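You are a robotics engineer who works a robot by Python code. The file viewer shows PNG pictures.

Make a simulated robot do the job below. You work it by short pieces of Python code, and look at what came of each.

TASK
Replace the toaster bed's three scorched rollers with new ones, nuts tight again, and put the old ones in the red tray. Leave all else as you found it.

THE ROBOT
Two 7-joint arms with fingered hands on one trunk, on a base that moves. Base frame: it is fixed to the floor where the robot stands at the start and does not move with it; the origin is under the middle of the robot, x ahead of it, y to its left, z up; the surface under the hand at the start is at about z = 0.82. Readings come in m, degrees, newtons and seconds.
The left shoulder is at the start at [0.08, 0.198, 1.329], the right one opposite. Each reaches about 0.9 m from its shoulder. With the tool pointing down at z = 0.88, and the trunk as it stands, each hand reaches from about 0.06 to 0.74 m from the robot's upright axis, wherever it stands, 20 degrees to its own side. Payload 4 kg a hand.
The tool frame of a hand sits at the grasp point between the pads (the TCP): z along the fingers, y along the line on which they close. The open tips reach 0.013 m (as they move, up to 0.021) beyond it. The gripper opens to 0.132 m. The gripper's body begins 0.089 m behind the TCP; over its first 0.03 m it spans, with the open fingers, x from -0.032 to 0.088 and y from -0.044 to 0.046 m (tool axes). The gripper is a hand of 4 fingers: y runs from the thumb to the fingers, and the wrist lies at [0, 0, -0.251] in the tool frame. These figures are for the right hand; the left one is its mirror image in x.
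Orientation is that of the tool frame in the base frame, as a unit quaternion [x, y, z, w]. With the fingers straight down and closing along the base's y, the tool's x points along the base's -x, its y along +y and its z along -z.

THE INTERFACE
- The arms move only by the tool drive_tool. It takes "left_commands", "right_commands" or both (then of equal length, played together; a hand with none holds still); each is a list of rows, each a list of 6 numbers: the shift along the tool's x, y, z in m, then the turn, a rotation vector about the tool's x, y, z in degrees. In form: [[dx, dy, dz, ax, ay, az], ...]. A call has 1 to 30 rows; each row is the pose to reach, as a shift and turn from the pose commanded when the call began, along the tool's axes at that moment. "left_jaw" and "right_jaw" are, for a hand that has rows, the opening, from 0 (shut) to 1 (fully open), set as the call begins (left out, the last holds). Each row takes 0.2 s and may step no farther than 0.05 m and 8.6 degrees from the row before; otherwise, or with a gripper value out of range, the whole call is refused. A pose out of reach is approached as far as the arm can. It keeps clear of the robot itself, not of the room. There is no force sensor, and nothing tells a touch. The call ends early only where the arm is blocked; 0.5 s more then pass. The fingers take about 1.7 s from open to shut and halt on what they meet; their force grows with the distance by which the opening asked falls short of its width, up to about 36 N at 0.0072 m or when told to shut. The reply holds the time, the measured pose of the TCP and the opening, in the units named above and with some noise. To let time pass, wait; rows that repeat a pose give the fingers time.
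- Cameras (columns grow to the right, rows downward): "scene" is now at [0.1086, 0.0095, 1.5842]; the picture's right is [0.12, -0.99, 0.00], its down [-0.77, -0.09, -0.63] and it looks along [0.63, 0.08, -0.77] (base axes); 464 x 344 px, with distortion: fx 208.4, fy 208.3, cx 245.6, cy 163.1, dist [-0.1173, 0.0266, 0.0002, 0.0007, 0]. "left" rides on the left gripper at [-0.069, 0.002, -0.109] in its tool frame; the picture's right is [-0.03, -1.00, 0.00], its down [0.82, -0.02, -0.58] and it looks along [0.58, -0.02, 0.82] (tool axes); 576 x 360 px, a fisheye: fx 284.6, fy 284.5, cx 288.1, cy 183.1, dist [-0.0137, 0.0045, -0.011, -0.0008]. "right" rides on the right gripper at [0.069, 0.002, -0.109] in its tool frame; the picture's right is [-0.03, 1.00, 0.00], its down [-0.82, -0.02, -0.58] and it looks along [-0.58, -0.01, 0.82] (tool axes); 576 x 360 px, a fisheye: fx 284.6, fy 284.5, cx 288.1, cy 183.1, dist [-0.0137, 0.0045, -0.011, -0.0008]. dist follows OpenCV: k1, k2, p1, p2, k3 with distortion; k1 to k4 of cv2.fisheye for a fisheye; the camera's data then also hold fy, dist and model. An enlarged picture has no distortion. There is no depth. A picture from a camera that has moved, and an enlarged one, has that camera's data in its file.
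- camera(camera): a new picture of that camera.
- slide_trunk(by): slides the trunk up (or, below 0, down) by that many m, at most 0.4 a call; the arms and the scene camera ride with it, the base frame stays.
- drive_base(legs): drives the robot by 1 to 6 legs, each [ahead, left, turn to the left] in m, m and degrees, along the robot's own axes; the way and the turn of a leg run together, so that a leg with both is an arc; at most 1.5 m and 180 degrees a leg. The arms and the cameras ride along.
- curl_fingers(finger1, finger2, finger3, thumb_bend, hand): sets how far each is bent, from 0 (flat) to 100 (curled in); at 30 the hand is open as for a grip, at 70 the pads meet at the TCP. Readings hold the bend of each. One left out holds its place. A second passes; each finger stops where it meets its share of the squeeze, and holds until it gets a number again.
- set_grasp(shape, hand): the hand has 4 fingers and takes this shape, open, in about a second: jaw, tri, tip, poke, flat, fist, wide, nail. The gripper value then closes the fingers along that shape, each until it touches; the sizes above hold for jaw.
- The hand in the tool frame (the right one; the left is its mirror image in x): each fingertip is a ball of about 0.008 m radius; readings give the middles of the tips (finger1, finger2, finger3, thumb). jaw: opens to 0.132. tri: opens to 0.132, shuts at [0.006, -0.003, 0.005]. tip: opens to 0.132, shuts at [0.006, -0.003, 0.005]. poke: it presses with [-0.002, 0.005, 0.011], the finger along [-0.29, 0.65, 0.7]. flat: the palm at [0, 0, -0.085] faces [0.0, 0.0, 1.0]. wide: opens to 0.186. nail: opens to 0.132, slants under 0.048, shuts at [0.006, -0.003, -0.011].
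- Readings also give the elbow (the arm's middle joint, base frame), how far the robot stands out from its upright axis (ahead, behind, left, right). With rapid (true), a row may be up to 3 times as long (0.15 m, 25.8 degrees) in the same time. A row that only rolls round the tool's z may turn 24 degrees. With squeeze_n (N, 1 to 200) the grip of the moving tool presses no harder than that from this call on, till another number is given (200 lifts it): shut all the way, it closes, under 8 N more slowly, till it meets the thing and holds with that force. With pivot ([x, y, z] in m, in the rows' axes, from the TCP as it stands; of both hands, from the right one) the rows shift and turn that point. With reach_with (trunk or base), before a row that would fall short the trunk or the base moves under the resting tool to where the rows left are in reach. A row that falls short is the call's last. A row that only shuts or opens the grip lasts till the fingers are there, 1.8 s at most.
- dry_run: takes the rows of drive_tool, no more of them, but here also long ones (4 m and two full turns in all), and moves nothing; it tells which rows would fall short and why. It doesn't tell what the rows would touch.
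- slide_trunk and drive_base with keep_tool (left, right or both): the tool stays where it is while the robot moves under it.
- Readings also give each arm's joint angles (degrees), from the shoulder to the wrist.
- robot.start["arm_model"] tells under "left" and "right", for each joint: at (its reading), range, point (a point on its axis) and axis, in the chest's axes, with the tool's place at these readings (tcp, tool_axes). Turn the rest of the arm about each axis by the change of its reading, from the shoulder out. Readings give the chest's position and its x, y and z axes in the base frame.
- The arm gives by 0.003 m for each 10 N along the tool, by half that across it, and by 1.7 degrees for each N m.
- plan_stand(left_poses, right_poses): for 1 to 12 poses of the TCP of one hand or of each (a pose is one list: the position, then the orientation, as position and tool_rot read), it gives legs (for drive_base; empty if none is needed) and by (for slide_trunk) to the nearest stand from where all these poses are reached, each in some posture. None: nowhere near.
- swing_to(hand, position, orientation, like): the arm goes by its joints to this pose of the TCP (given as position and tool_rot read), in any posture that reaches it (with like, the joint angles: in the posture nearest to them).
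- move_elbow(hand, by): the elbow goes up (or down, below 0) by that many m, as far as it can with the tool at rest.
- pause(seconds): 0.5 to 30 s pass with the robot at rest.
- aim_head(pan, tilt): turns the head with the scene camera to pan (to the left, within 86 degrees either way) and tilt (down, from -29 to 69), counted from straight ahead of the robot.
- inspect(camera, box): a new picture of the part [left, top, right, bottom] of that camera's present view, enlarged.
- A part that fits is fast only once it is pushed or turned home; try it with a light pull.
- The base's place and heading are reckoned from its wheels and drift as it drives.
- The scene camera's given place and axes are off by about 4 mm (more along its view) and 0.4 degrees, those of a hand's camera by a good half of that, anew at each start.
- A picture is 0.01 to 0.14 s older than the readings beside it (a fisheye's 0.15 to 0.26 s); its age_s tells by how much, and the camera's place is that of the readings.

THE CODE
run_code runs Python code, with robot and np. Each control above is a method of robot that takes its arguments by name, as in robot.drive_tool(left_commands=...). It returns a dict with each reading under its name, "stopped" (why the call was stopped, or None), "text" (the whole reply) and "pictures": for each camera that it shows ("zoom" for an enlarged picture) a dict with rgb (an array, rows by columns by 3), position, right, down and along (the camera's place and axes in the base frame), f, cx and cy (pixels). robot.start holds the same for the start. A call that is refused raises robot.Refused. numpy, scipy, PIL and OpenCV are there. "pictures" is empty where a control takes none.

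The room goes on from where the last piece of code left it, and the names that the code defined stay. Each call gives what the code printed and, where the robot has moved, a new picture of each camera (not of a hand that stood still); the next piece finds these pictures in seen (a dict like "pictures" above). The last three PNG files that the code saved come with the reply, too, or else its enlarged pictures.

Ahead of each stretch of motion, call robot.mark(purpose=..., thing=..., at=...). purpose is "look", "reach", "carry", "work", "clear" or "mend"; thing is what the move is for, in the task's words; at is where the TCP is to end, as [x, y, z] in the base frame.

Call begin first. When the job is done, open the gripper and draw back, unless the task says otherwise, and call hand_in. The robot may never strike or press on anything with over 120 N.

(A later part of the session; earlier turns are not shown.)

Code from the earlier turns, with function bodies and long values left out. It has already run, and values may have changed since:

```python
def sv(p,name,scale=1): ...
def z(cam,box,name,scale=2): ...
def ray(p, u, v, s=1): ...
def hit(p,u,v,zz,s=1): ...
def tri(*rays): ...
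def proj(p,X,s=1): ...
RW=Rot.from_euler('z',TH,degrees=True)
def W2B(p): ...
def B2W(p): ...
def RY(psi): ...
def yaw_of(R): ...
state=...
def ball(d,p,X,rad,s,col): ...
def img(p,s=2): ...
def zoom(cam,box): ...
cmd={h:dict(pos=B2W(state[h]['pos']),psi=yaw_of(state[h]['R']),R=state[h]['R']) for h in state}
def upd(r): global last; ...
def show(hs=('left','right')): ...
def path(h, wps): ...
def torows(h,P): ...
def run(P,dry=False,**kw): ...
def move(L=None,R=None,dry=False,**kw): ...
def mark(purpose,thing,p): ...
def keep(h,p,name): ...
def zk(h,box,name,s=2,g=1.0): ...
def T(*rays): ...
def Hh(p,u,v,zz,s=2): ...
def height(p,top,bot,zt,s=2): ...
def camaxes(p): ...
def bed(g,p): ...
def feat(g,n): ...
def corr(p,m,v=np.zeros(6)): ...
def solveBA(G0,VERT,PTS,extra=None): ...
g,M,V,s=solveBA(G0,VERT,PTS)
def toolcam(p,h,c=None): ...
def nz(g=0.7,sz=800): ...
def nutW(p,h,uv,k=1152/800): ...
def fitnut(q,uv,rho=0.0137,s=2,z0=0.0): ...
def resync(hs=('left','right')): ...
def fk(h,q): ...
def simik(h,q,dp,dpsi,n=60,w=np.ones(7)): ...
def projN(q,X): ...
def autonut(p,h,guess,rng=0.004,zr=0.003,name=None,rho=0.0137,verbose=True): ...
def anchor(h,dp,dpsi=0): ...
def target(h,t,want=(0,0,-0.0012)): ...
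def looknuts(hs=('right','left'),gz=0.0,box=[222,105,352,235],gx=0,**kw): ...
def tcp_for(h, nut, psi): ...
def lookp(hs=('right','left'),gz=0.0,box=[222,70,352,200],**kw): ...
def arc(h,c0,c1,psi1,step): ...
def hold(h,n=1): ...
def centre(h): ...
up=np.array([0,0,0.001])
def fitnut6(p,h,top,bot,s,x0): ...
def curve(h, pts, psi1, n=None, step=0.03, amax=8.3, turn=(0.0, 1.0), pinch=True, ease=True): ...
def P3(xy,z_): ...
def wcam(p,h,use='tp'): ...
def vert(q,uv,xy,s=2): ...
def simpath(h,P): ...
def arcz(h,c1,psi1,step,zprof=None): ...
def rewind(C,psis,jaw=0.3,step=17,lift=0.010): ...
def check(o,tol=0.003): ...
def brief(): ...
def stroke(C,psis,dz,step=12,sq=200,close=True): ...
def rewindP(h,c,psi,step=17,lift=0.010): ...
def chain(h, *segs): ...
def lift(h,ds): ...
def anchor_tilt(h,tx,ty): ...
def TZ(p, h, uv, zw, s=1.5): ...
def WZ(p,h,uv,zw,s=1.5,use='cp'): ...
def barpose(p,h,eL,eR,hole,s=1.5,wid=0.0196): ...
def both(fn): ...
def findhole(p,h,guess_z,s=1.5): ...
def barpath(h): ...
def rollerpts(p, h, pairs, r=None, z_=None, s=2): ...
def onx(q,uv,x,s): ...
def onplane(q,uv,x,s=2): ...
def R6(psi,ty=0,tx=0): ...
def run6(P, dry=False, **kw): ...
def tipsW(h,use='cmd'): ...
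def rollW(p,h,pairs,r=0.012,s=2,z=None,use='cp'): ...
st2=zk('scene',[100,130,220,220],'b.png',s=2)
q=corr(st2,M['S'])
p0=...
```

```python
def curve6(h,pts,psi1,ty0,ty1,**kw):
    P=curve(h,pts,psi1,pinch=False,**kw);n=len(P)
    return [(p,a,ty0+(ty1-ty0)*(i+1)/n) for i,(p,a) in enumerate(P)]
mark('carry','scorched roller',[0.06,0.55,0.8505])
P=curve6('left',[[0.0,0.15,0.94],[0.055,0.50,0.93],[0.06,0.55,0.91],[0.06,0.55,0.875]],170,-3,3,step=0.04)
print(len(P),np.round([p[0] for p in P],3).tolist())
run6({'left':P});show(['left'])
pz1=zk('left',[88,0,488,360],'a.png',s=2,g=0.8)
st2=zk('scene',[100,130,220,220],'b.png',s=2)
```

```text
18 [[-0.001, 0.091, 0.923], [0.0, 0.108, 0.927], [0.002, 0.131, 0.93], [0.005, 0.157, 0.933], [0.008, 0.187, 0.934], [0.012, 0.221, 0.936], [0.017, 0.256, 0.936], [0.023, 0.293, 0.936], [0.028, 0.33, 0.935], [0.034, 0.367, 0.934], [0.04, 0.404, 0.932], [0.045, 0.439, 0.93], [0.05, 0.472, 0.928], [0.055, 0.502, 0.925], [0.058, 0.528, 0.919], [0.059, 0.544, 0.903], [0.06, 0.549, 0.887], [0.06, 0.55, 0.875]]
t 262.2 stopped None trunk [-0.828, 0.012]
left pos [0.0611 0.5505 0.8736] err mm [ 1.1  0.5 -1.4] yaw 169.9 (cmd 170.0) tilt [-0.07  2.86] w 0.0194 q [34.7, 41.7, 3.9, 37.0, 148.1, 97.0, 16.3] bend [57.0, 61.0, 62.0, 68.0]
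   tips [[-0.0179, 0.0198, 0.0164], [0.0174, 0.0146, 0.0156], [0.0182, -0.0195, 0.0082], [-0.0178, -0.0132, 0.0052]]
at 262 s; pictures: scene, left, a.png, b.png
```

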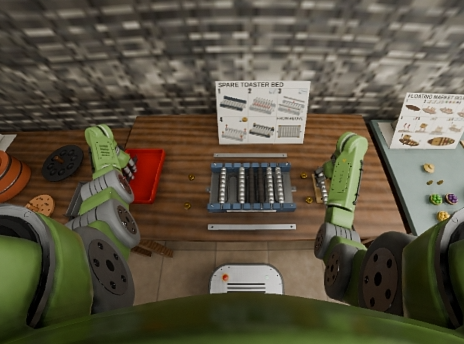

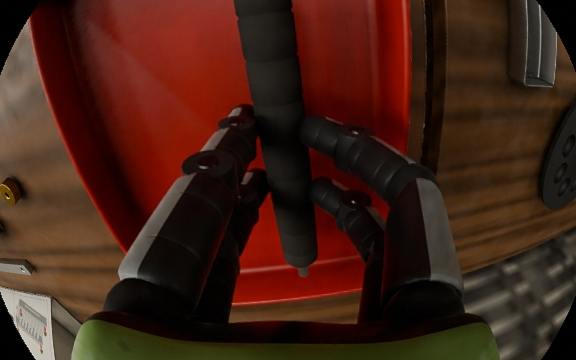

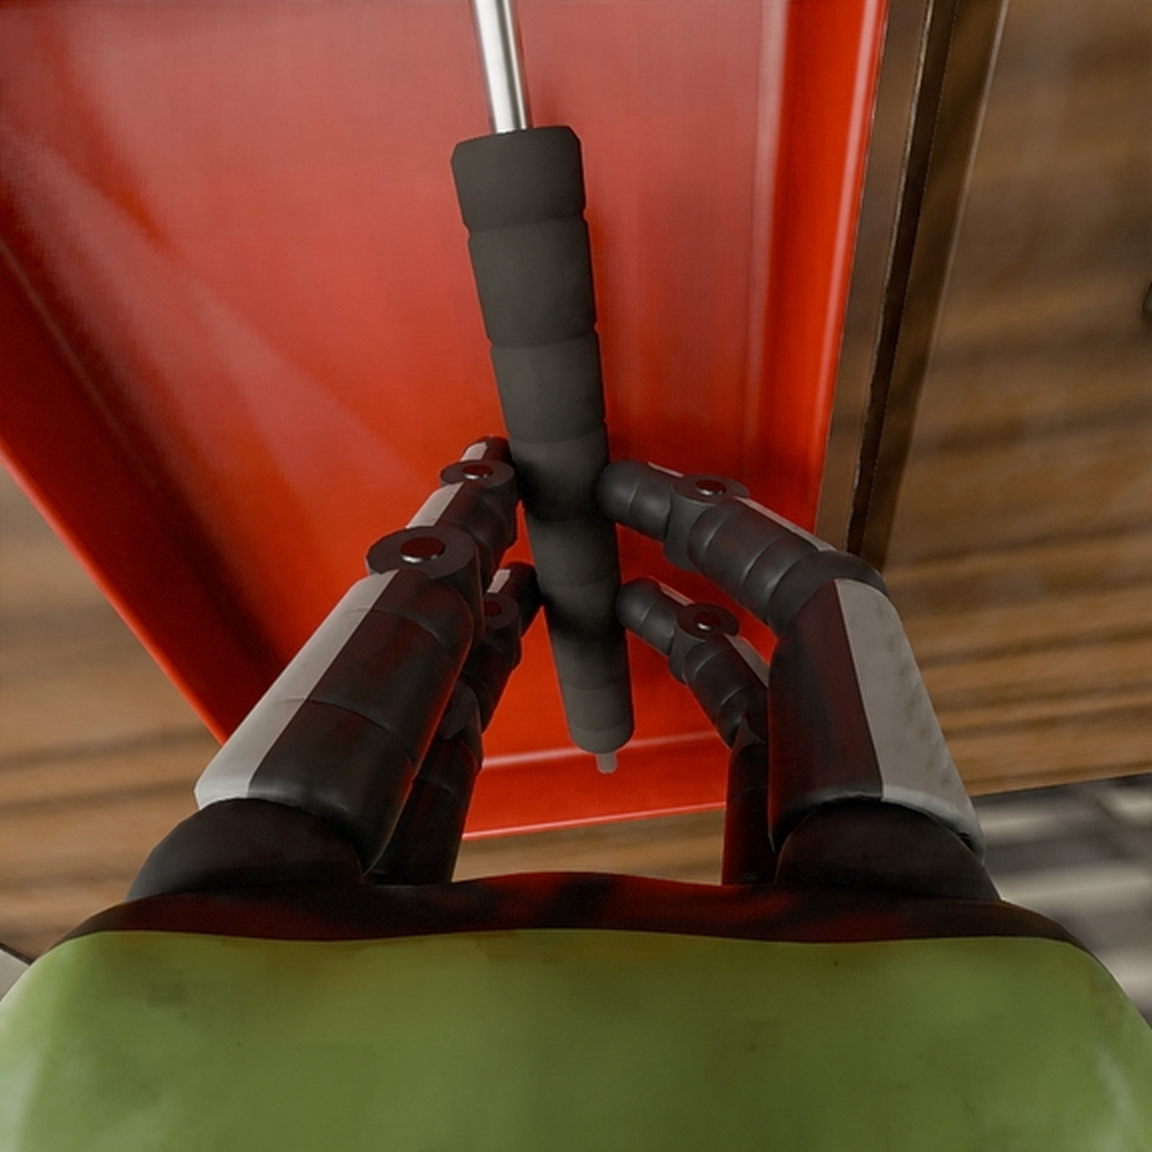

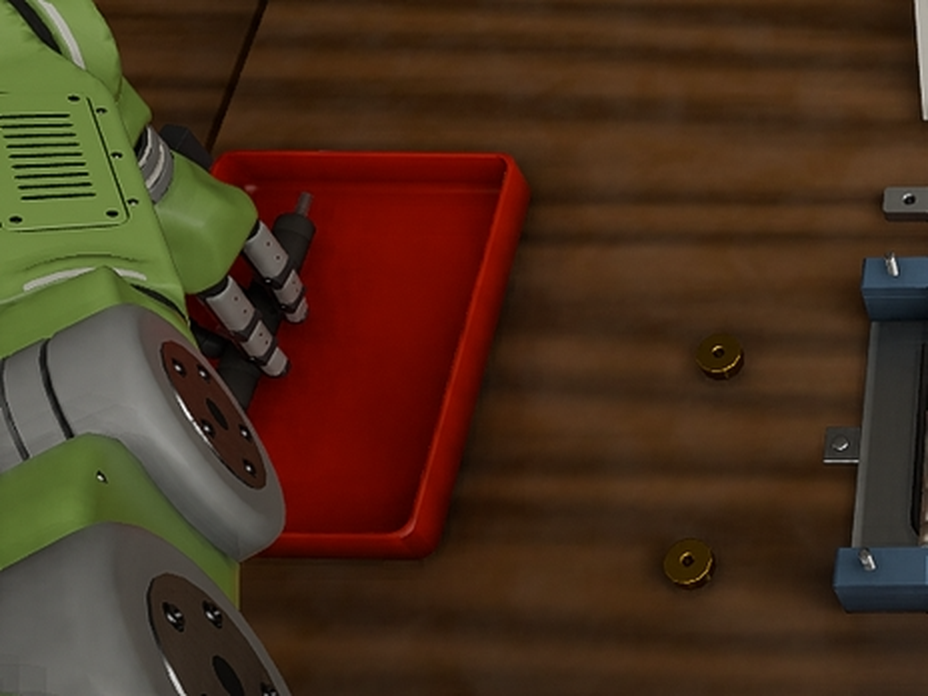

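```python
run6({'left':[(np.array([0.06,0.55,z_]),170,3) for z_ in (0.865,0.857,0.8525,0.8505)]});show(['left'])
mark('clear','scorched roller',[0.06,0.55,0.90])
r=robot.curl_fingers(finger3=54,thumb_bend=57.5,hand='left');upd(r);show(['left'])
pz1=zk('left',[88,0,488,360],'a.png',s=2,g=0.8)
```

```text
t 263.5 stopped None trunk [-0.828, 0.012]
left pos [0.0604 0.5507 0.8511] err mm [0.4 0.7 0.6] yaw 169.8 (cmd 170.0) tilt [0.05 2.98] w 0.0194 q [34.8, 46.4, -1.4, 31.4, 151.5, 88.8, 19.9] bend [57.0, 61.0, 62.0, 68.0]
   tips [[-0.0179, 0.0198, 0.0164], [0.0174, 0.0146, 0.0156], [0.0182, -0.0195, 0.0082], [-0.0178, -0.0132, 0.0052]]
t 264.6 stopped None trunk [-0.828, 0.012]
left pos [0.059  0.5494 0.8495] err mm [-1.  -0.6 -1. ] yaw 169.9 (cmd 170.0) tilt [-0.07  2.98] w 0.0327 q [34.8, 46.5, -1.4, 31.2, 151.4, 88.8, 19.9] bend [59.0, 61.0, 54.0, 56.0]
   tips [[-0.0181, 0.016, 0.0162], [0.0174, 0.0146, 0.0156], [0.0179, -0.0332, 0.007], [-0.0172, -0.0301, 0.0048]]
at 265 s; pictures: scene, left, a.png
```

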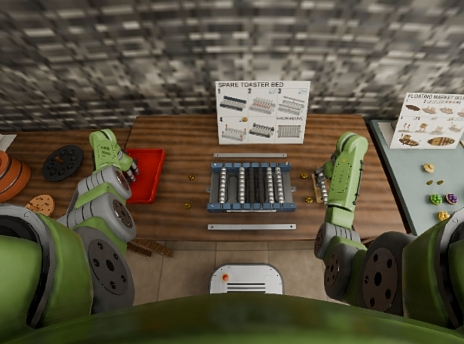

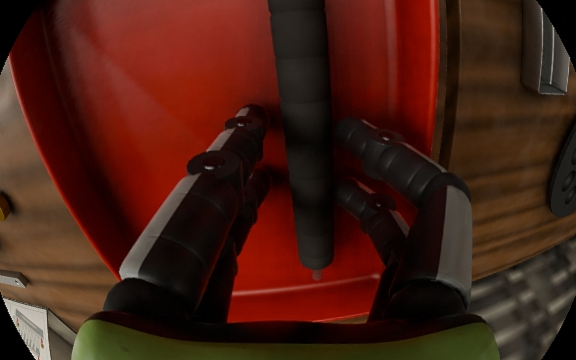

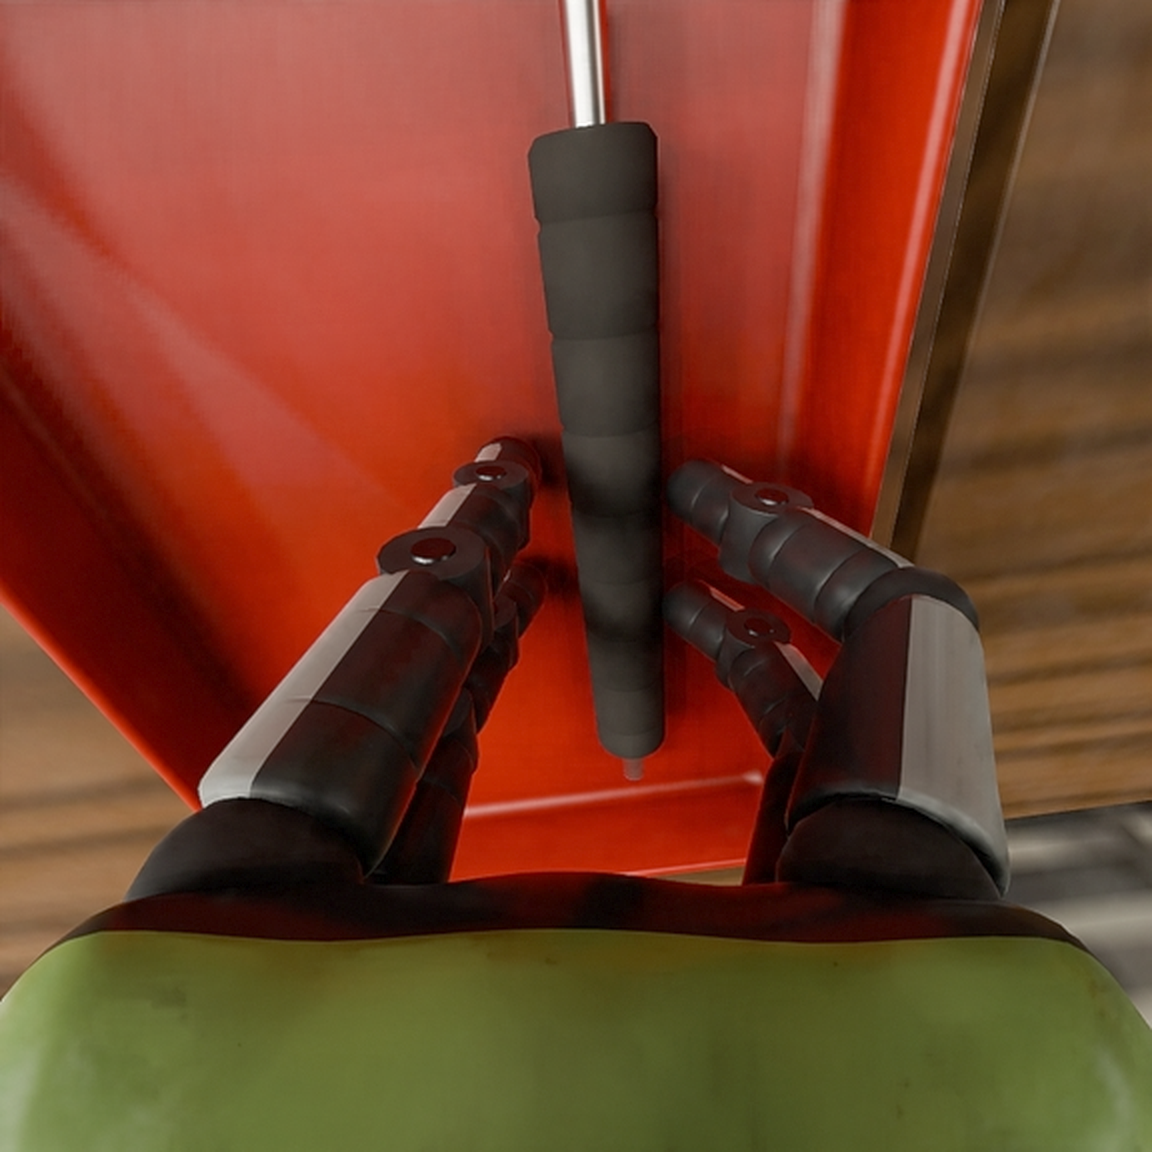

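```python
mark('reach','scorched roller',[-0.001,-0.006,0.874])
P=curve6('left',[[0.06,0.55,0.90],[0.055,0.49,0.935],[0.0,0.06,0.935],[-0.001,-0.005,0.925],[-0.001,-0.005,0.897]],174,3,-3,step=0.044)
print(len(P),np.round([p[0] for p in P],3).tolist())
run6({'left':P});show(['left']);print(np.round(tipsW('left')*1000,1))
pz=zk('left',[168,60,408,240],'a.png',s=2,g=0.6)
st2=zk('scene',[100,130,220,220],'b.png',s=2)
```

```text
20 [[0.06, 0.549, 0.863], [0.06, 0.546, 0.881], [0.059, 0.536, 0.903], [0.057, 0.515, 0.92], [0.053, 0.483, 0.927], [0.049, 0.448, 0.93], [0.045, 0.41, 0.933], [0.04, 0.37, 0.934], [0.034, 0.329, 0.935], [0.029, 0.287, 0.935], [0.024, 0.246, 0.935], [0.019, 0.204, 0.935], [0.014, 0.164, 0.935], [0.009, 0.127, 0.934], [0.005, 0.091, 0.933], [0.002, 0.059, 0.932], [-0.0, 0.031, 0.93], [-0.001, 0.008, 0.923], [-0.001, -0.003, 0.909], [-0.001, -0.005, 0.897]]
t 269.6 stopped None trunk [-0.828, 0.012]
left pos [-0.0008 -0.0036  0.8955] err mm [ 0.2  1.4 -1.5] yaw 174.1 (cmd 174.0) tilt [ 0.18 -2.97] w 0.0321 q [-27.9, 11.2, 16.8, 73.5, 139.2, 124.2, 69.5] bend [59.0, 61.0, 54.0, 58.0]
   tips [[-0.0177, 0.0163, 0.0161], [0.0174, 0.0146, 0.0156], [0.0186, -0.0334, 0.0058], [-0.0178, -0.0286, 0.0061]]
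[[-20.3 -20.2 881.7]
 [ 14.8 -22.1 882.3]
 [ 21.   25.9 889.6]
 [-15.7  24.9 889.3]]
at 270 s; pictures: scene, left, a.png, b.png
```

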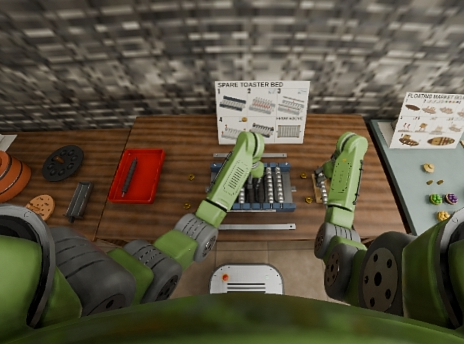

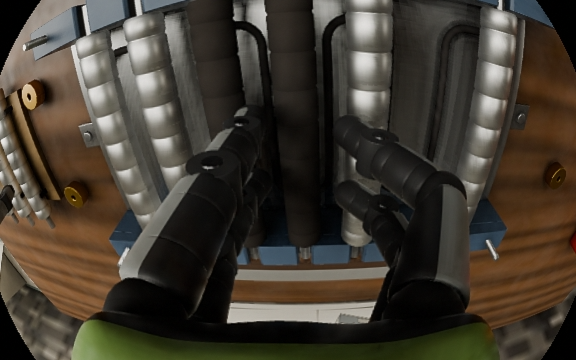

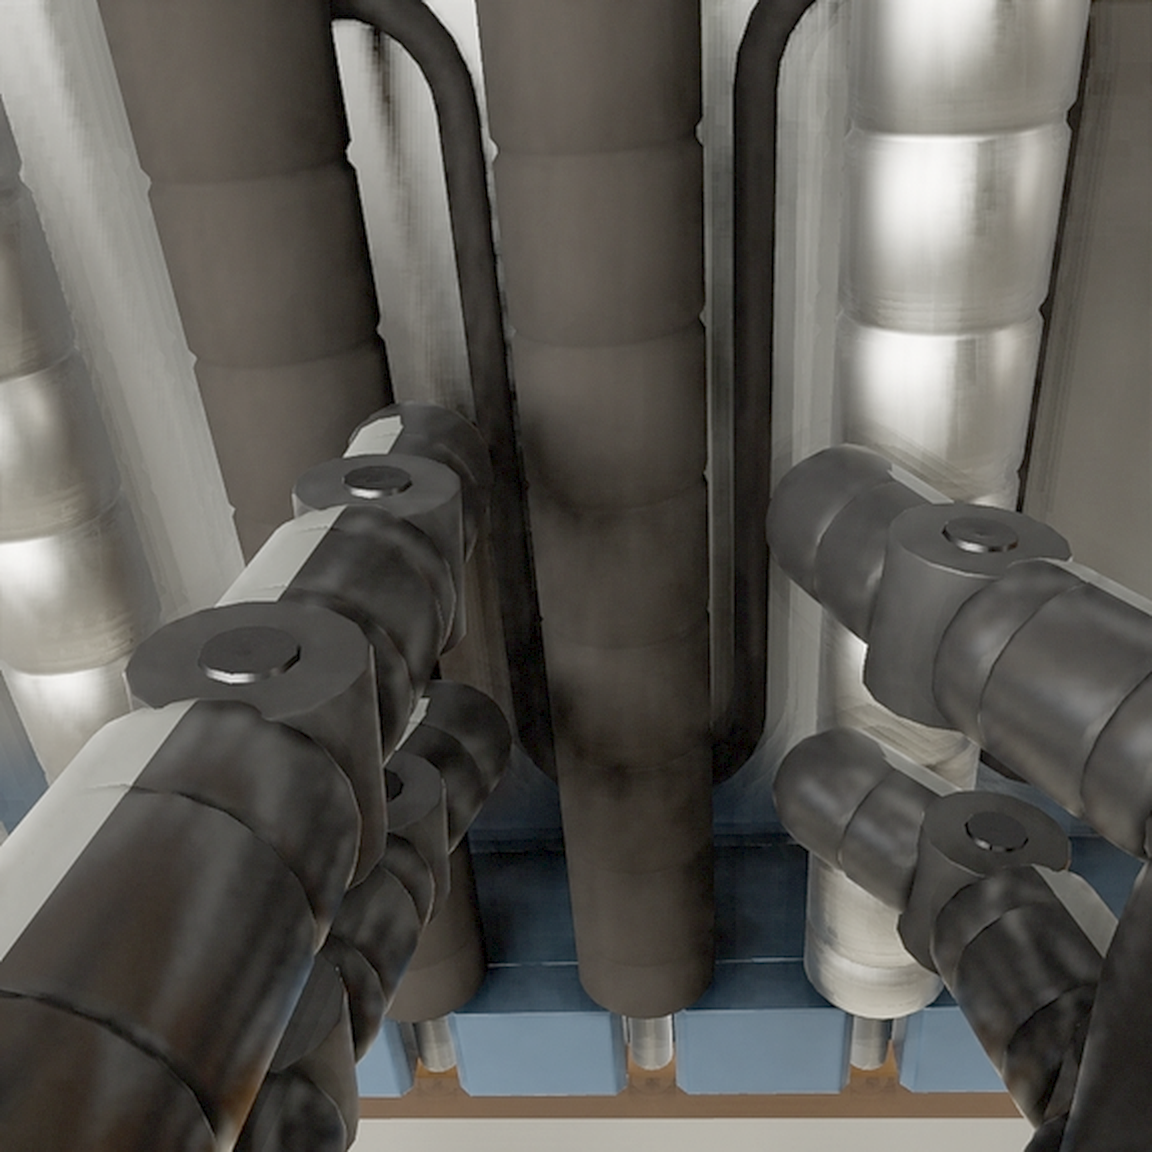

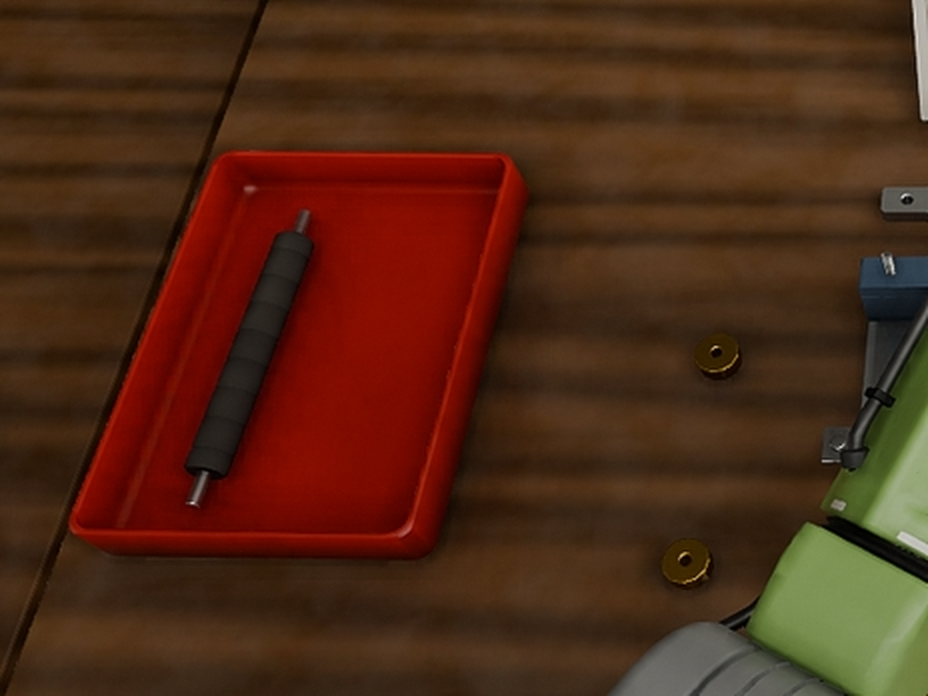

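```python
o=rollW(pz,'left',[((482,50),(701,45)),((505,250),(703,240)),((540,600),(708,590)),((572,880),(713,875))],r=0.0116);print(o)
yr=o[:,1].mean()/1000
def aimL(yr,psi,ty,z,x=-0.001):
    t=state['left']['tips'][:2].mean(0);d=(RW.inv()*R6(psi,ty)).apply(t)
    return np.array([x,yr-0.0197-d[1],z])
g=aimL(yr,177,-2,0.8745);print(g)
r=robot.curl_fingers(finger3=59,thumb_bend=60.3,hand='left');upd(r);print(state['left']['tips'])
g=aimL(yr,177,-2,0.8745);print(g)
run6({'left':[(np.r_[g[:2],z_],177,-2) for z_ in (0.893,0.886,0.880,0.8765,0.8745)]})
show(['left']);print(np.round(tipsW('left','read')*1000,1))
pz=zk('left',[168,60,408,240],'a.png',s=2,g=0.6)
```

```text
[[-58.9   0.7 861.   11.6]
 [-38.7   0.6 859.2  11.6]
 [  6.5   0.4 860.9  11.6]
 [ 59.6   0.5 859.6  11.6]]
[-0.001  -0.0032  0.8745]
[[-0.0177  0.0163  0.0161]
 [ 0.0174  0.0146  0.0156]
 [ 0.018  -0.0279  0.0064]
 [-0.0174 -0.024   0.0063]]
[-0.001  -0.0032  0.8745]
t 272.0 stopped None trunk [-0.828, 0.012]
left pos [-0.0012 -0.0021  0.8745] err mm [-0.2  1.1  0. ] yaw 177.0 (cmd 177.0) tilt [ 0.17 -1.94] w 0.0272 q [-28.3, 12.7, 13.9, 71.2, 141.2, 119.3, 75.4] bend [59.0, 62.0, 60.0, 61.0]
   tips [[-0.0177, 0.0163, 0.0161], [0.0178, 0.0137, 0.0152], [0.0182, -0.0247, 0.0051], [-0.0174, -0.024, 0.0063]]
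[[-19.6 -18.  858.9]
 [ 15.9 -17.2 859.9]
 [ 18.3  21.4 868.7]
 [-17.3  22.5 867.3]]
at 272 s; pictures: scene, left, a.png
```

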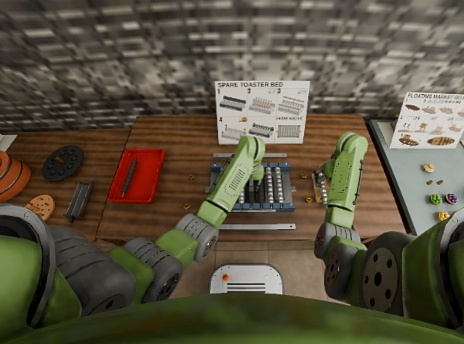

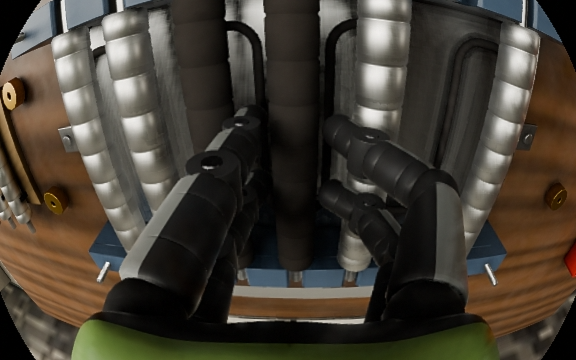

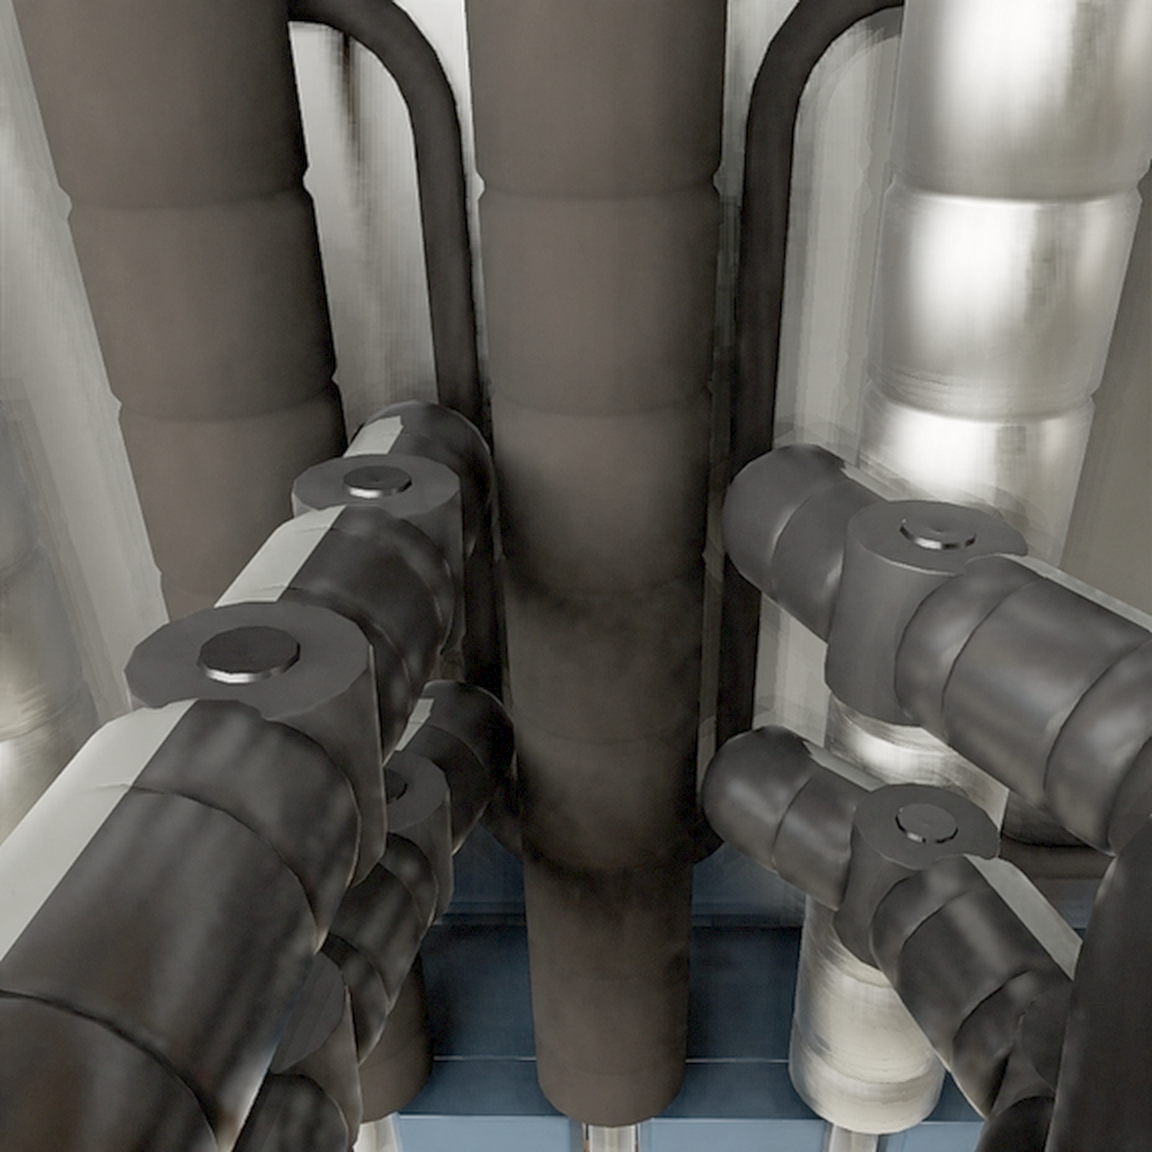

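```python
y0=g[1]
run6({'left':[(np.array([-0.001,y0+0.0008,0.8735]),177,-2)]})
r=robot.curl_fingers(finger3=66.5,thumb_bend=68,hand='left');upd(r);show(['left'])
mark('carry','scorched roller',[0.06,0.51,0.8505])
run6({'left':[(np.array([-0.001,y0+0.0042,0.874]),177,-2),(np.array([-0.001,y0+0.006,0.8745]),177,-2)]});show(['left'])
print(np.round(tipsW('left','read')*1000,1))
pz=zk('left',[168,60,408,240],'a.png',s=2,g=0.6)
```

```text
t 273.7 stopped None trunk [-0.828, 0.012]
left pos [0.0003 0.0049 0.8747] err mm [1.3 7.3 1.2] yaw 176.8 (cmd 177.0) tilt [ 0.25 -1.59] w 0.0199 q [-27.9, 12.7, 14.0, 71.1, 140.6, 119.5, 74.5] bend [56.0, 58.0, 64.0, 70.0]
   tips [[-0.0179, 0.0234, 0.0161], [0.0183, 0.021, 0.0158], [0.0183, -0.016, 0.0071], [-0.0182, -0.0099, 0.0059]]
t 274.4 stopped None trunk [-0.828, 0.012]
left pos [0.0003 0.0068 0.8745] err mm [1.3 4.  0. ] yaw 176.4 (cmd 177.0) tilt [ 0.24 -1.59] w 0.0199 q [-27.5, 12.1, 14.3, 71.7, 140.5, 119.8, 73.7] bend [55.0, 57.0, 65.0, 71.0]
   tips [[-0.0181, 0.0238, 0.0164], [0.018, 0.0221, 0.0163], [0.0179, -0.0146, 0.0077], [-0.019, -0.0089, 0.0056]]
[[-19.2 -16.2 858.7]
 [ 17.  -16.8 858.9]
 [ 19.1  20.1 866.5]
 [-18.1  16.7 868.5]]
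at 274 s; pictures: scene, left, a.png
```

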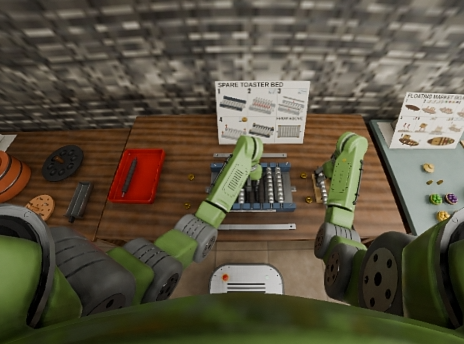

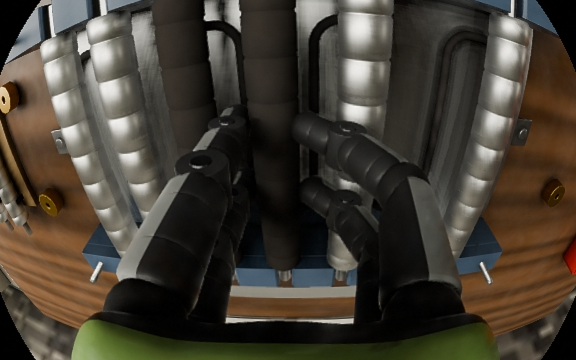

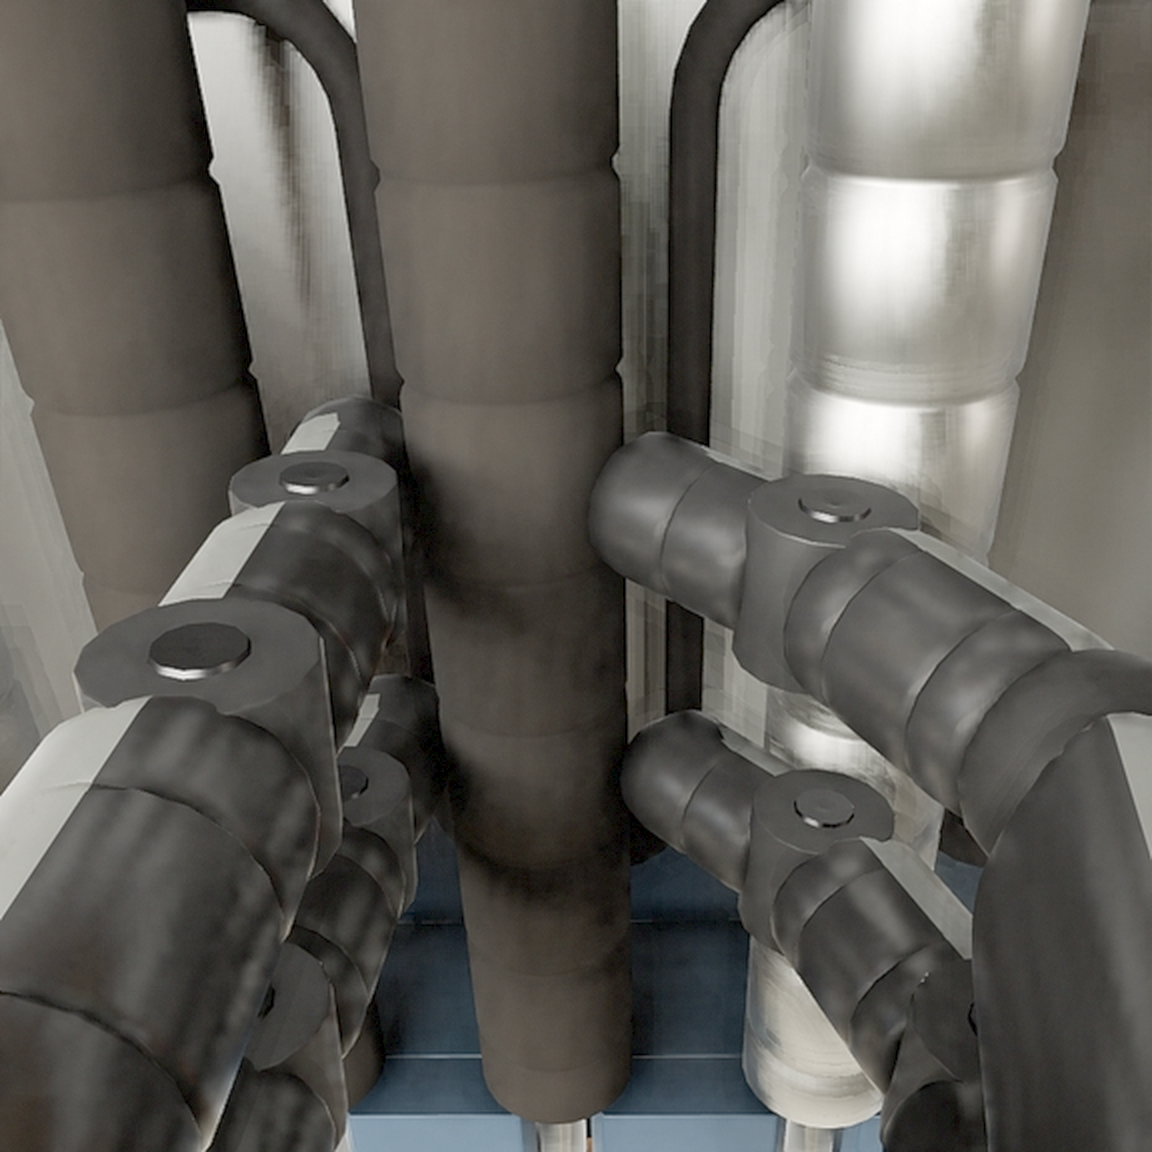

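```python
p0=cmd['left']['pos'].copy()+np.array([0.0005,0.0033,0])
run6({'left':[(p0+d*up,177,-2) for d in (0,1.5,4,7,10.5,14.5,19,24,30,37,43,46)]})
show(['left']);print(np.round(tipsW('left','read')*1000,1))
pz1=zk('left',[168,60,408,240],'a.png',s=2,g=0.6)
```

```text
t 277.2 stopped None trunk [-0.828, 0.012]
left pos [-0.0027  0.0056  0.9206] err mm [-2.2 -0.5  0.1] yaw 177.1 (cmd 177.0) tilt [ 0.06 -2.06] w 0.0165 q [-27.3, 9.5, 20.7, 75.4, 133.6, 131.8, 67.1] bend [57.0, 61.0, 67.0, 69.0]
   tips [[-0.0177, 0.02, 0.0162], [0.0183, 0.0148, 0.0149], [0.0176, -0.0101, 0.0101], [-0.0186, -0.0085, 0.0041]]
[[-21.4 -14.  905.1]
 [ 14.8 -10.6 906.3]
 [ 15.4  14.5 910.2]
 [-20.9  14.9 916.1]]
at 277 s; pictures: scene, left, a.png
```

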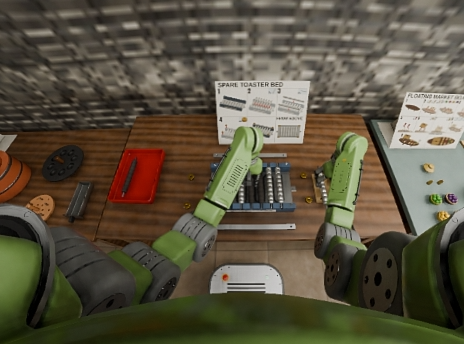

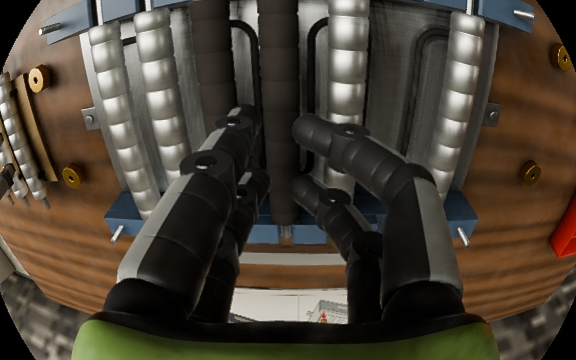

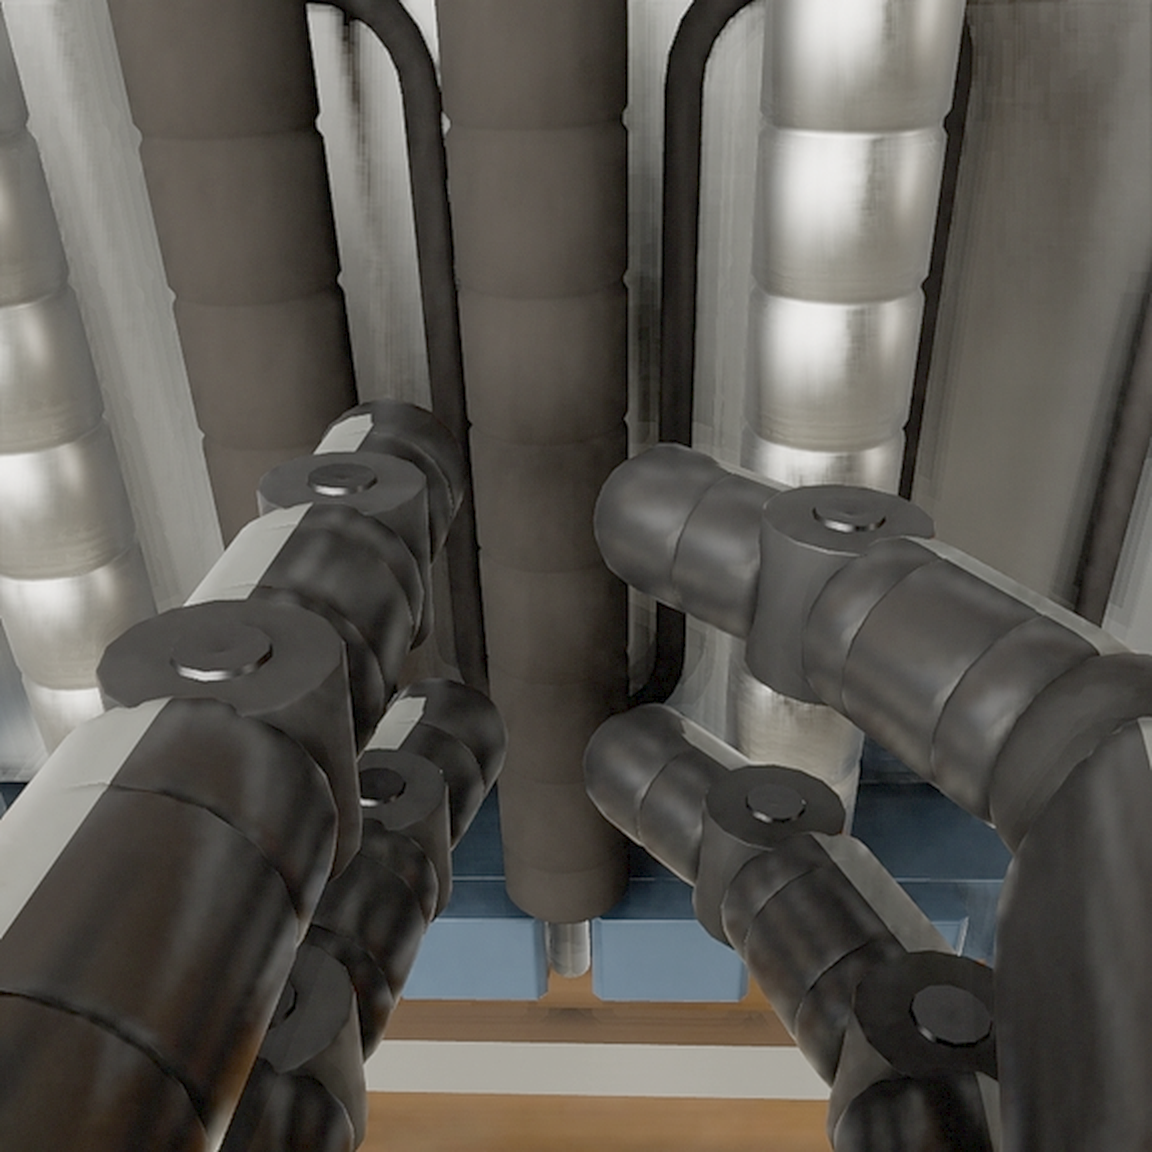

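```python
o=rollW(pz1,'left',[((440,50),(627,50)),((455,220),(627,220)),((469,400),(627,400)),((503,860),(628,870))],r=0.0116);print(o)
yr=0.0003
mark('mend','scorched roller',[-0.001,-0.002,0.870])
r=robot.curl_fingers(finger3=58.3,thumb_bend=62.3,hand='left');upd(r);print(state['left']['tips'])
t=state['left']['tips'];psi=180-np.degrees(np.arctan2(t[0,1]-t[1,1],t[1,0]-t[0,0]));print(psi)
g=aimL(yr,psi,4,0.895);print(g);p0=cmd['left']['pos'].copy()
run6({'left':[(p0+(g-p0)*u,177+(psi-177)*u,-2+6*u) for u in (0.35,0.75,1)]},squeeze_n=16)
show(['left']);print(np.round(tipsW('left')*1000,1))
pz=zk('left',[168,60,408,240],'a.png',s=2,g=0.6)
```

```text
[[-56.5   1.6 860.4  11.6]
 [-36.5   1.6 858.8  11.6]
 [-11.9   1.5 858.9  11.6]
 [ 74.8   1.4 862.8  11.6]]
[[-0.0177  0.02    0.0162]
 [ 0.0183  0.0148  0.0149]
 [ 0.0177 -0.0283  0.0048]
 [-0.0185 -0.0179  0.0033]]
171.78079075110094
[-0.001  -0.0033  0.895 ]
t 279.6 stopped None trunk [-0.828, 0.012]
left pos [-0.0017 -0.0018  0.8956] err mm [-0.7  1.4  0.6] yaw 171.7 (cmd 171.8) tilt [-0.26  3.66] w 0.0262 q [-30.9, 13.6, 17.4, 69.1, 131.3, 127.5, 66.9] bend [57.0, 61.0, 58.0, 62.0]
   tips [[-0.0177, 0.02, 0.0162], [0.0183, 0.0148, 0.0149], [0.0177, -0.0283, 0.0048], [-0.0176, -0.019, 0.004]]
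[[-21.4 -19.4 877.6]
 [ 15.  -19.4 878.9]
 [ 20.6  22.5 892. ]
 [-15.7  18.3 892.5]]
at 280 s; pictures: scene, left, a.png
```

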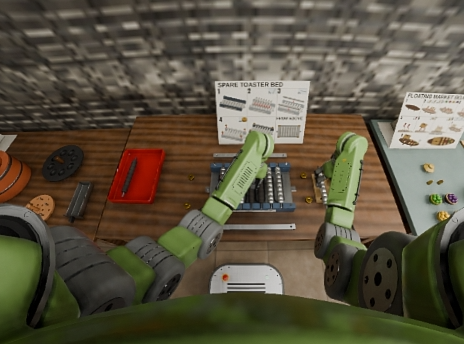

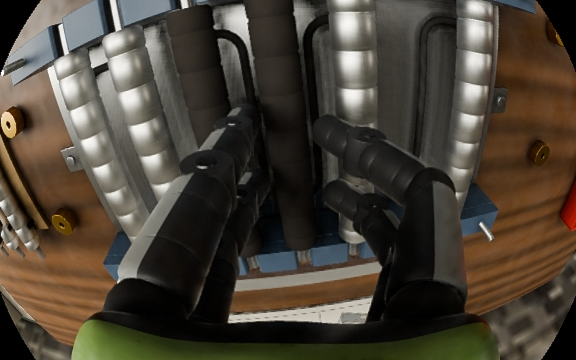

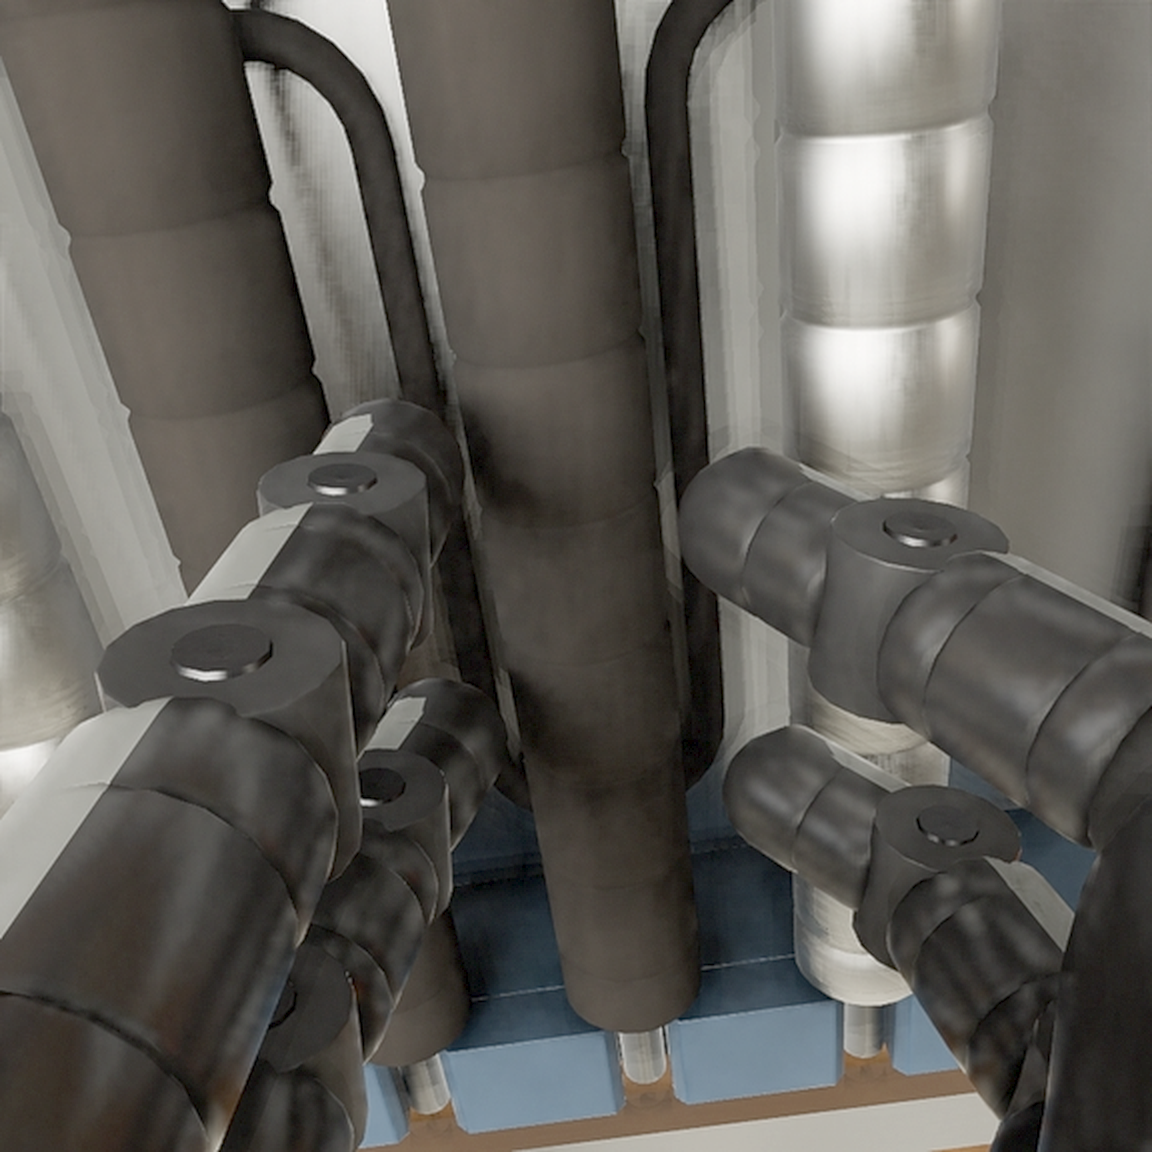

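```python
o=rollW(pz,'left',[((396,50),(617,40)),((442,280),(637,265)),((495,600),(667,590)),((551,900),(696,890))],r=0.0116);print(o)
yr=o[:,1].mean()/1000
g=aimL(yr,psi,4,0.870,x=-0.0005);print(g)
run6({'left':[(np.r_[g[0],g[1]+dy,z_],psi,4) for z_,dy in ((0.888,0),(0.881,0),(0.876,0),(0.872,0.0003),(0.8695,0.0005))]})
show(['left']);print(np.round(tipsW('left','read')*1000,1))
pz=zk('left',[168,60,408,240],'a.png',s=2,g=0.6)
```

```text
[[-59.9   0.1 860.4  11.6]
 [-36.2   0.5 857.5  11.6]
 [  4.5   0.3 862.5  11.6]
 [ 58.    0.8 863.9  11.6]]
[-0.0005 -0.0031  0.87  ]
t 281.1 stopped None trunk [-0.828, 0.012]
left pos [ 0.0005 -0.0011  0.8712] err mm [1.  1.5 1.7] yaw 171.5 (cmd 171.8) tilt [0.31 4.02] w 0.0247 q [-31.0, 15.3, 13.7, 66.9, 135.3, 120.5, 71.4] bend [57.0, 63.0, 59.0, 62.0]
   tips [[-0.0177, 0.02, 0.0162], [0.0185, 0.0117, 0.0147], [0.0179, -0.0258, 0.0045], [-0.0175, -0.0183, 0.0038]]
[[-19.9 -17.1 853.7]
 [ 17.1 -14.4 855.6]
 [ 22.   22.  868.4]
 [-14.1  19.8 868.8]]
at 281 s; pictures: scene, left, a.png
```

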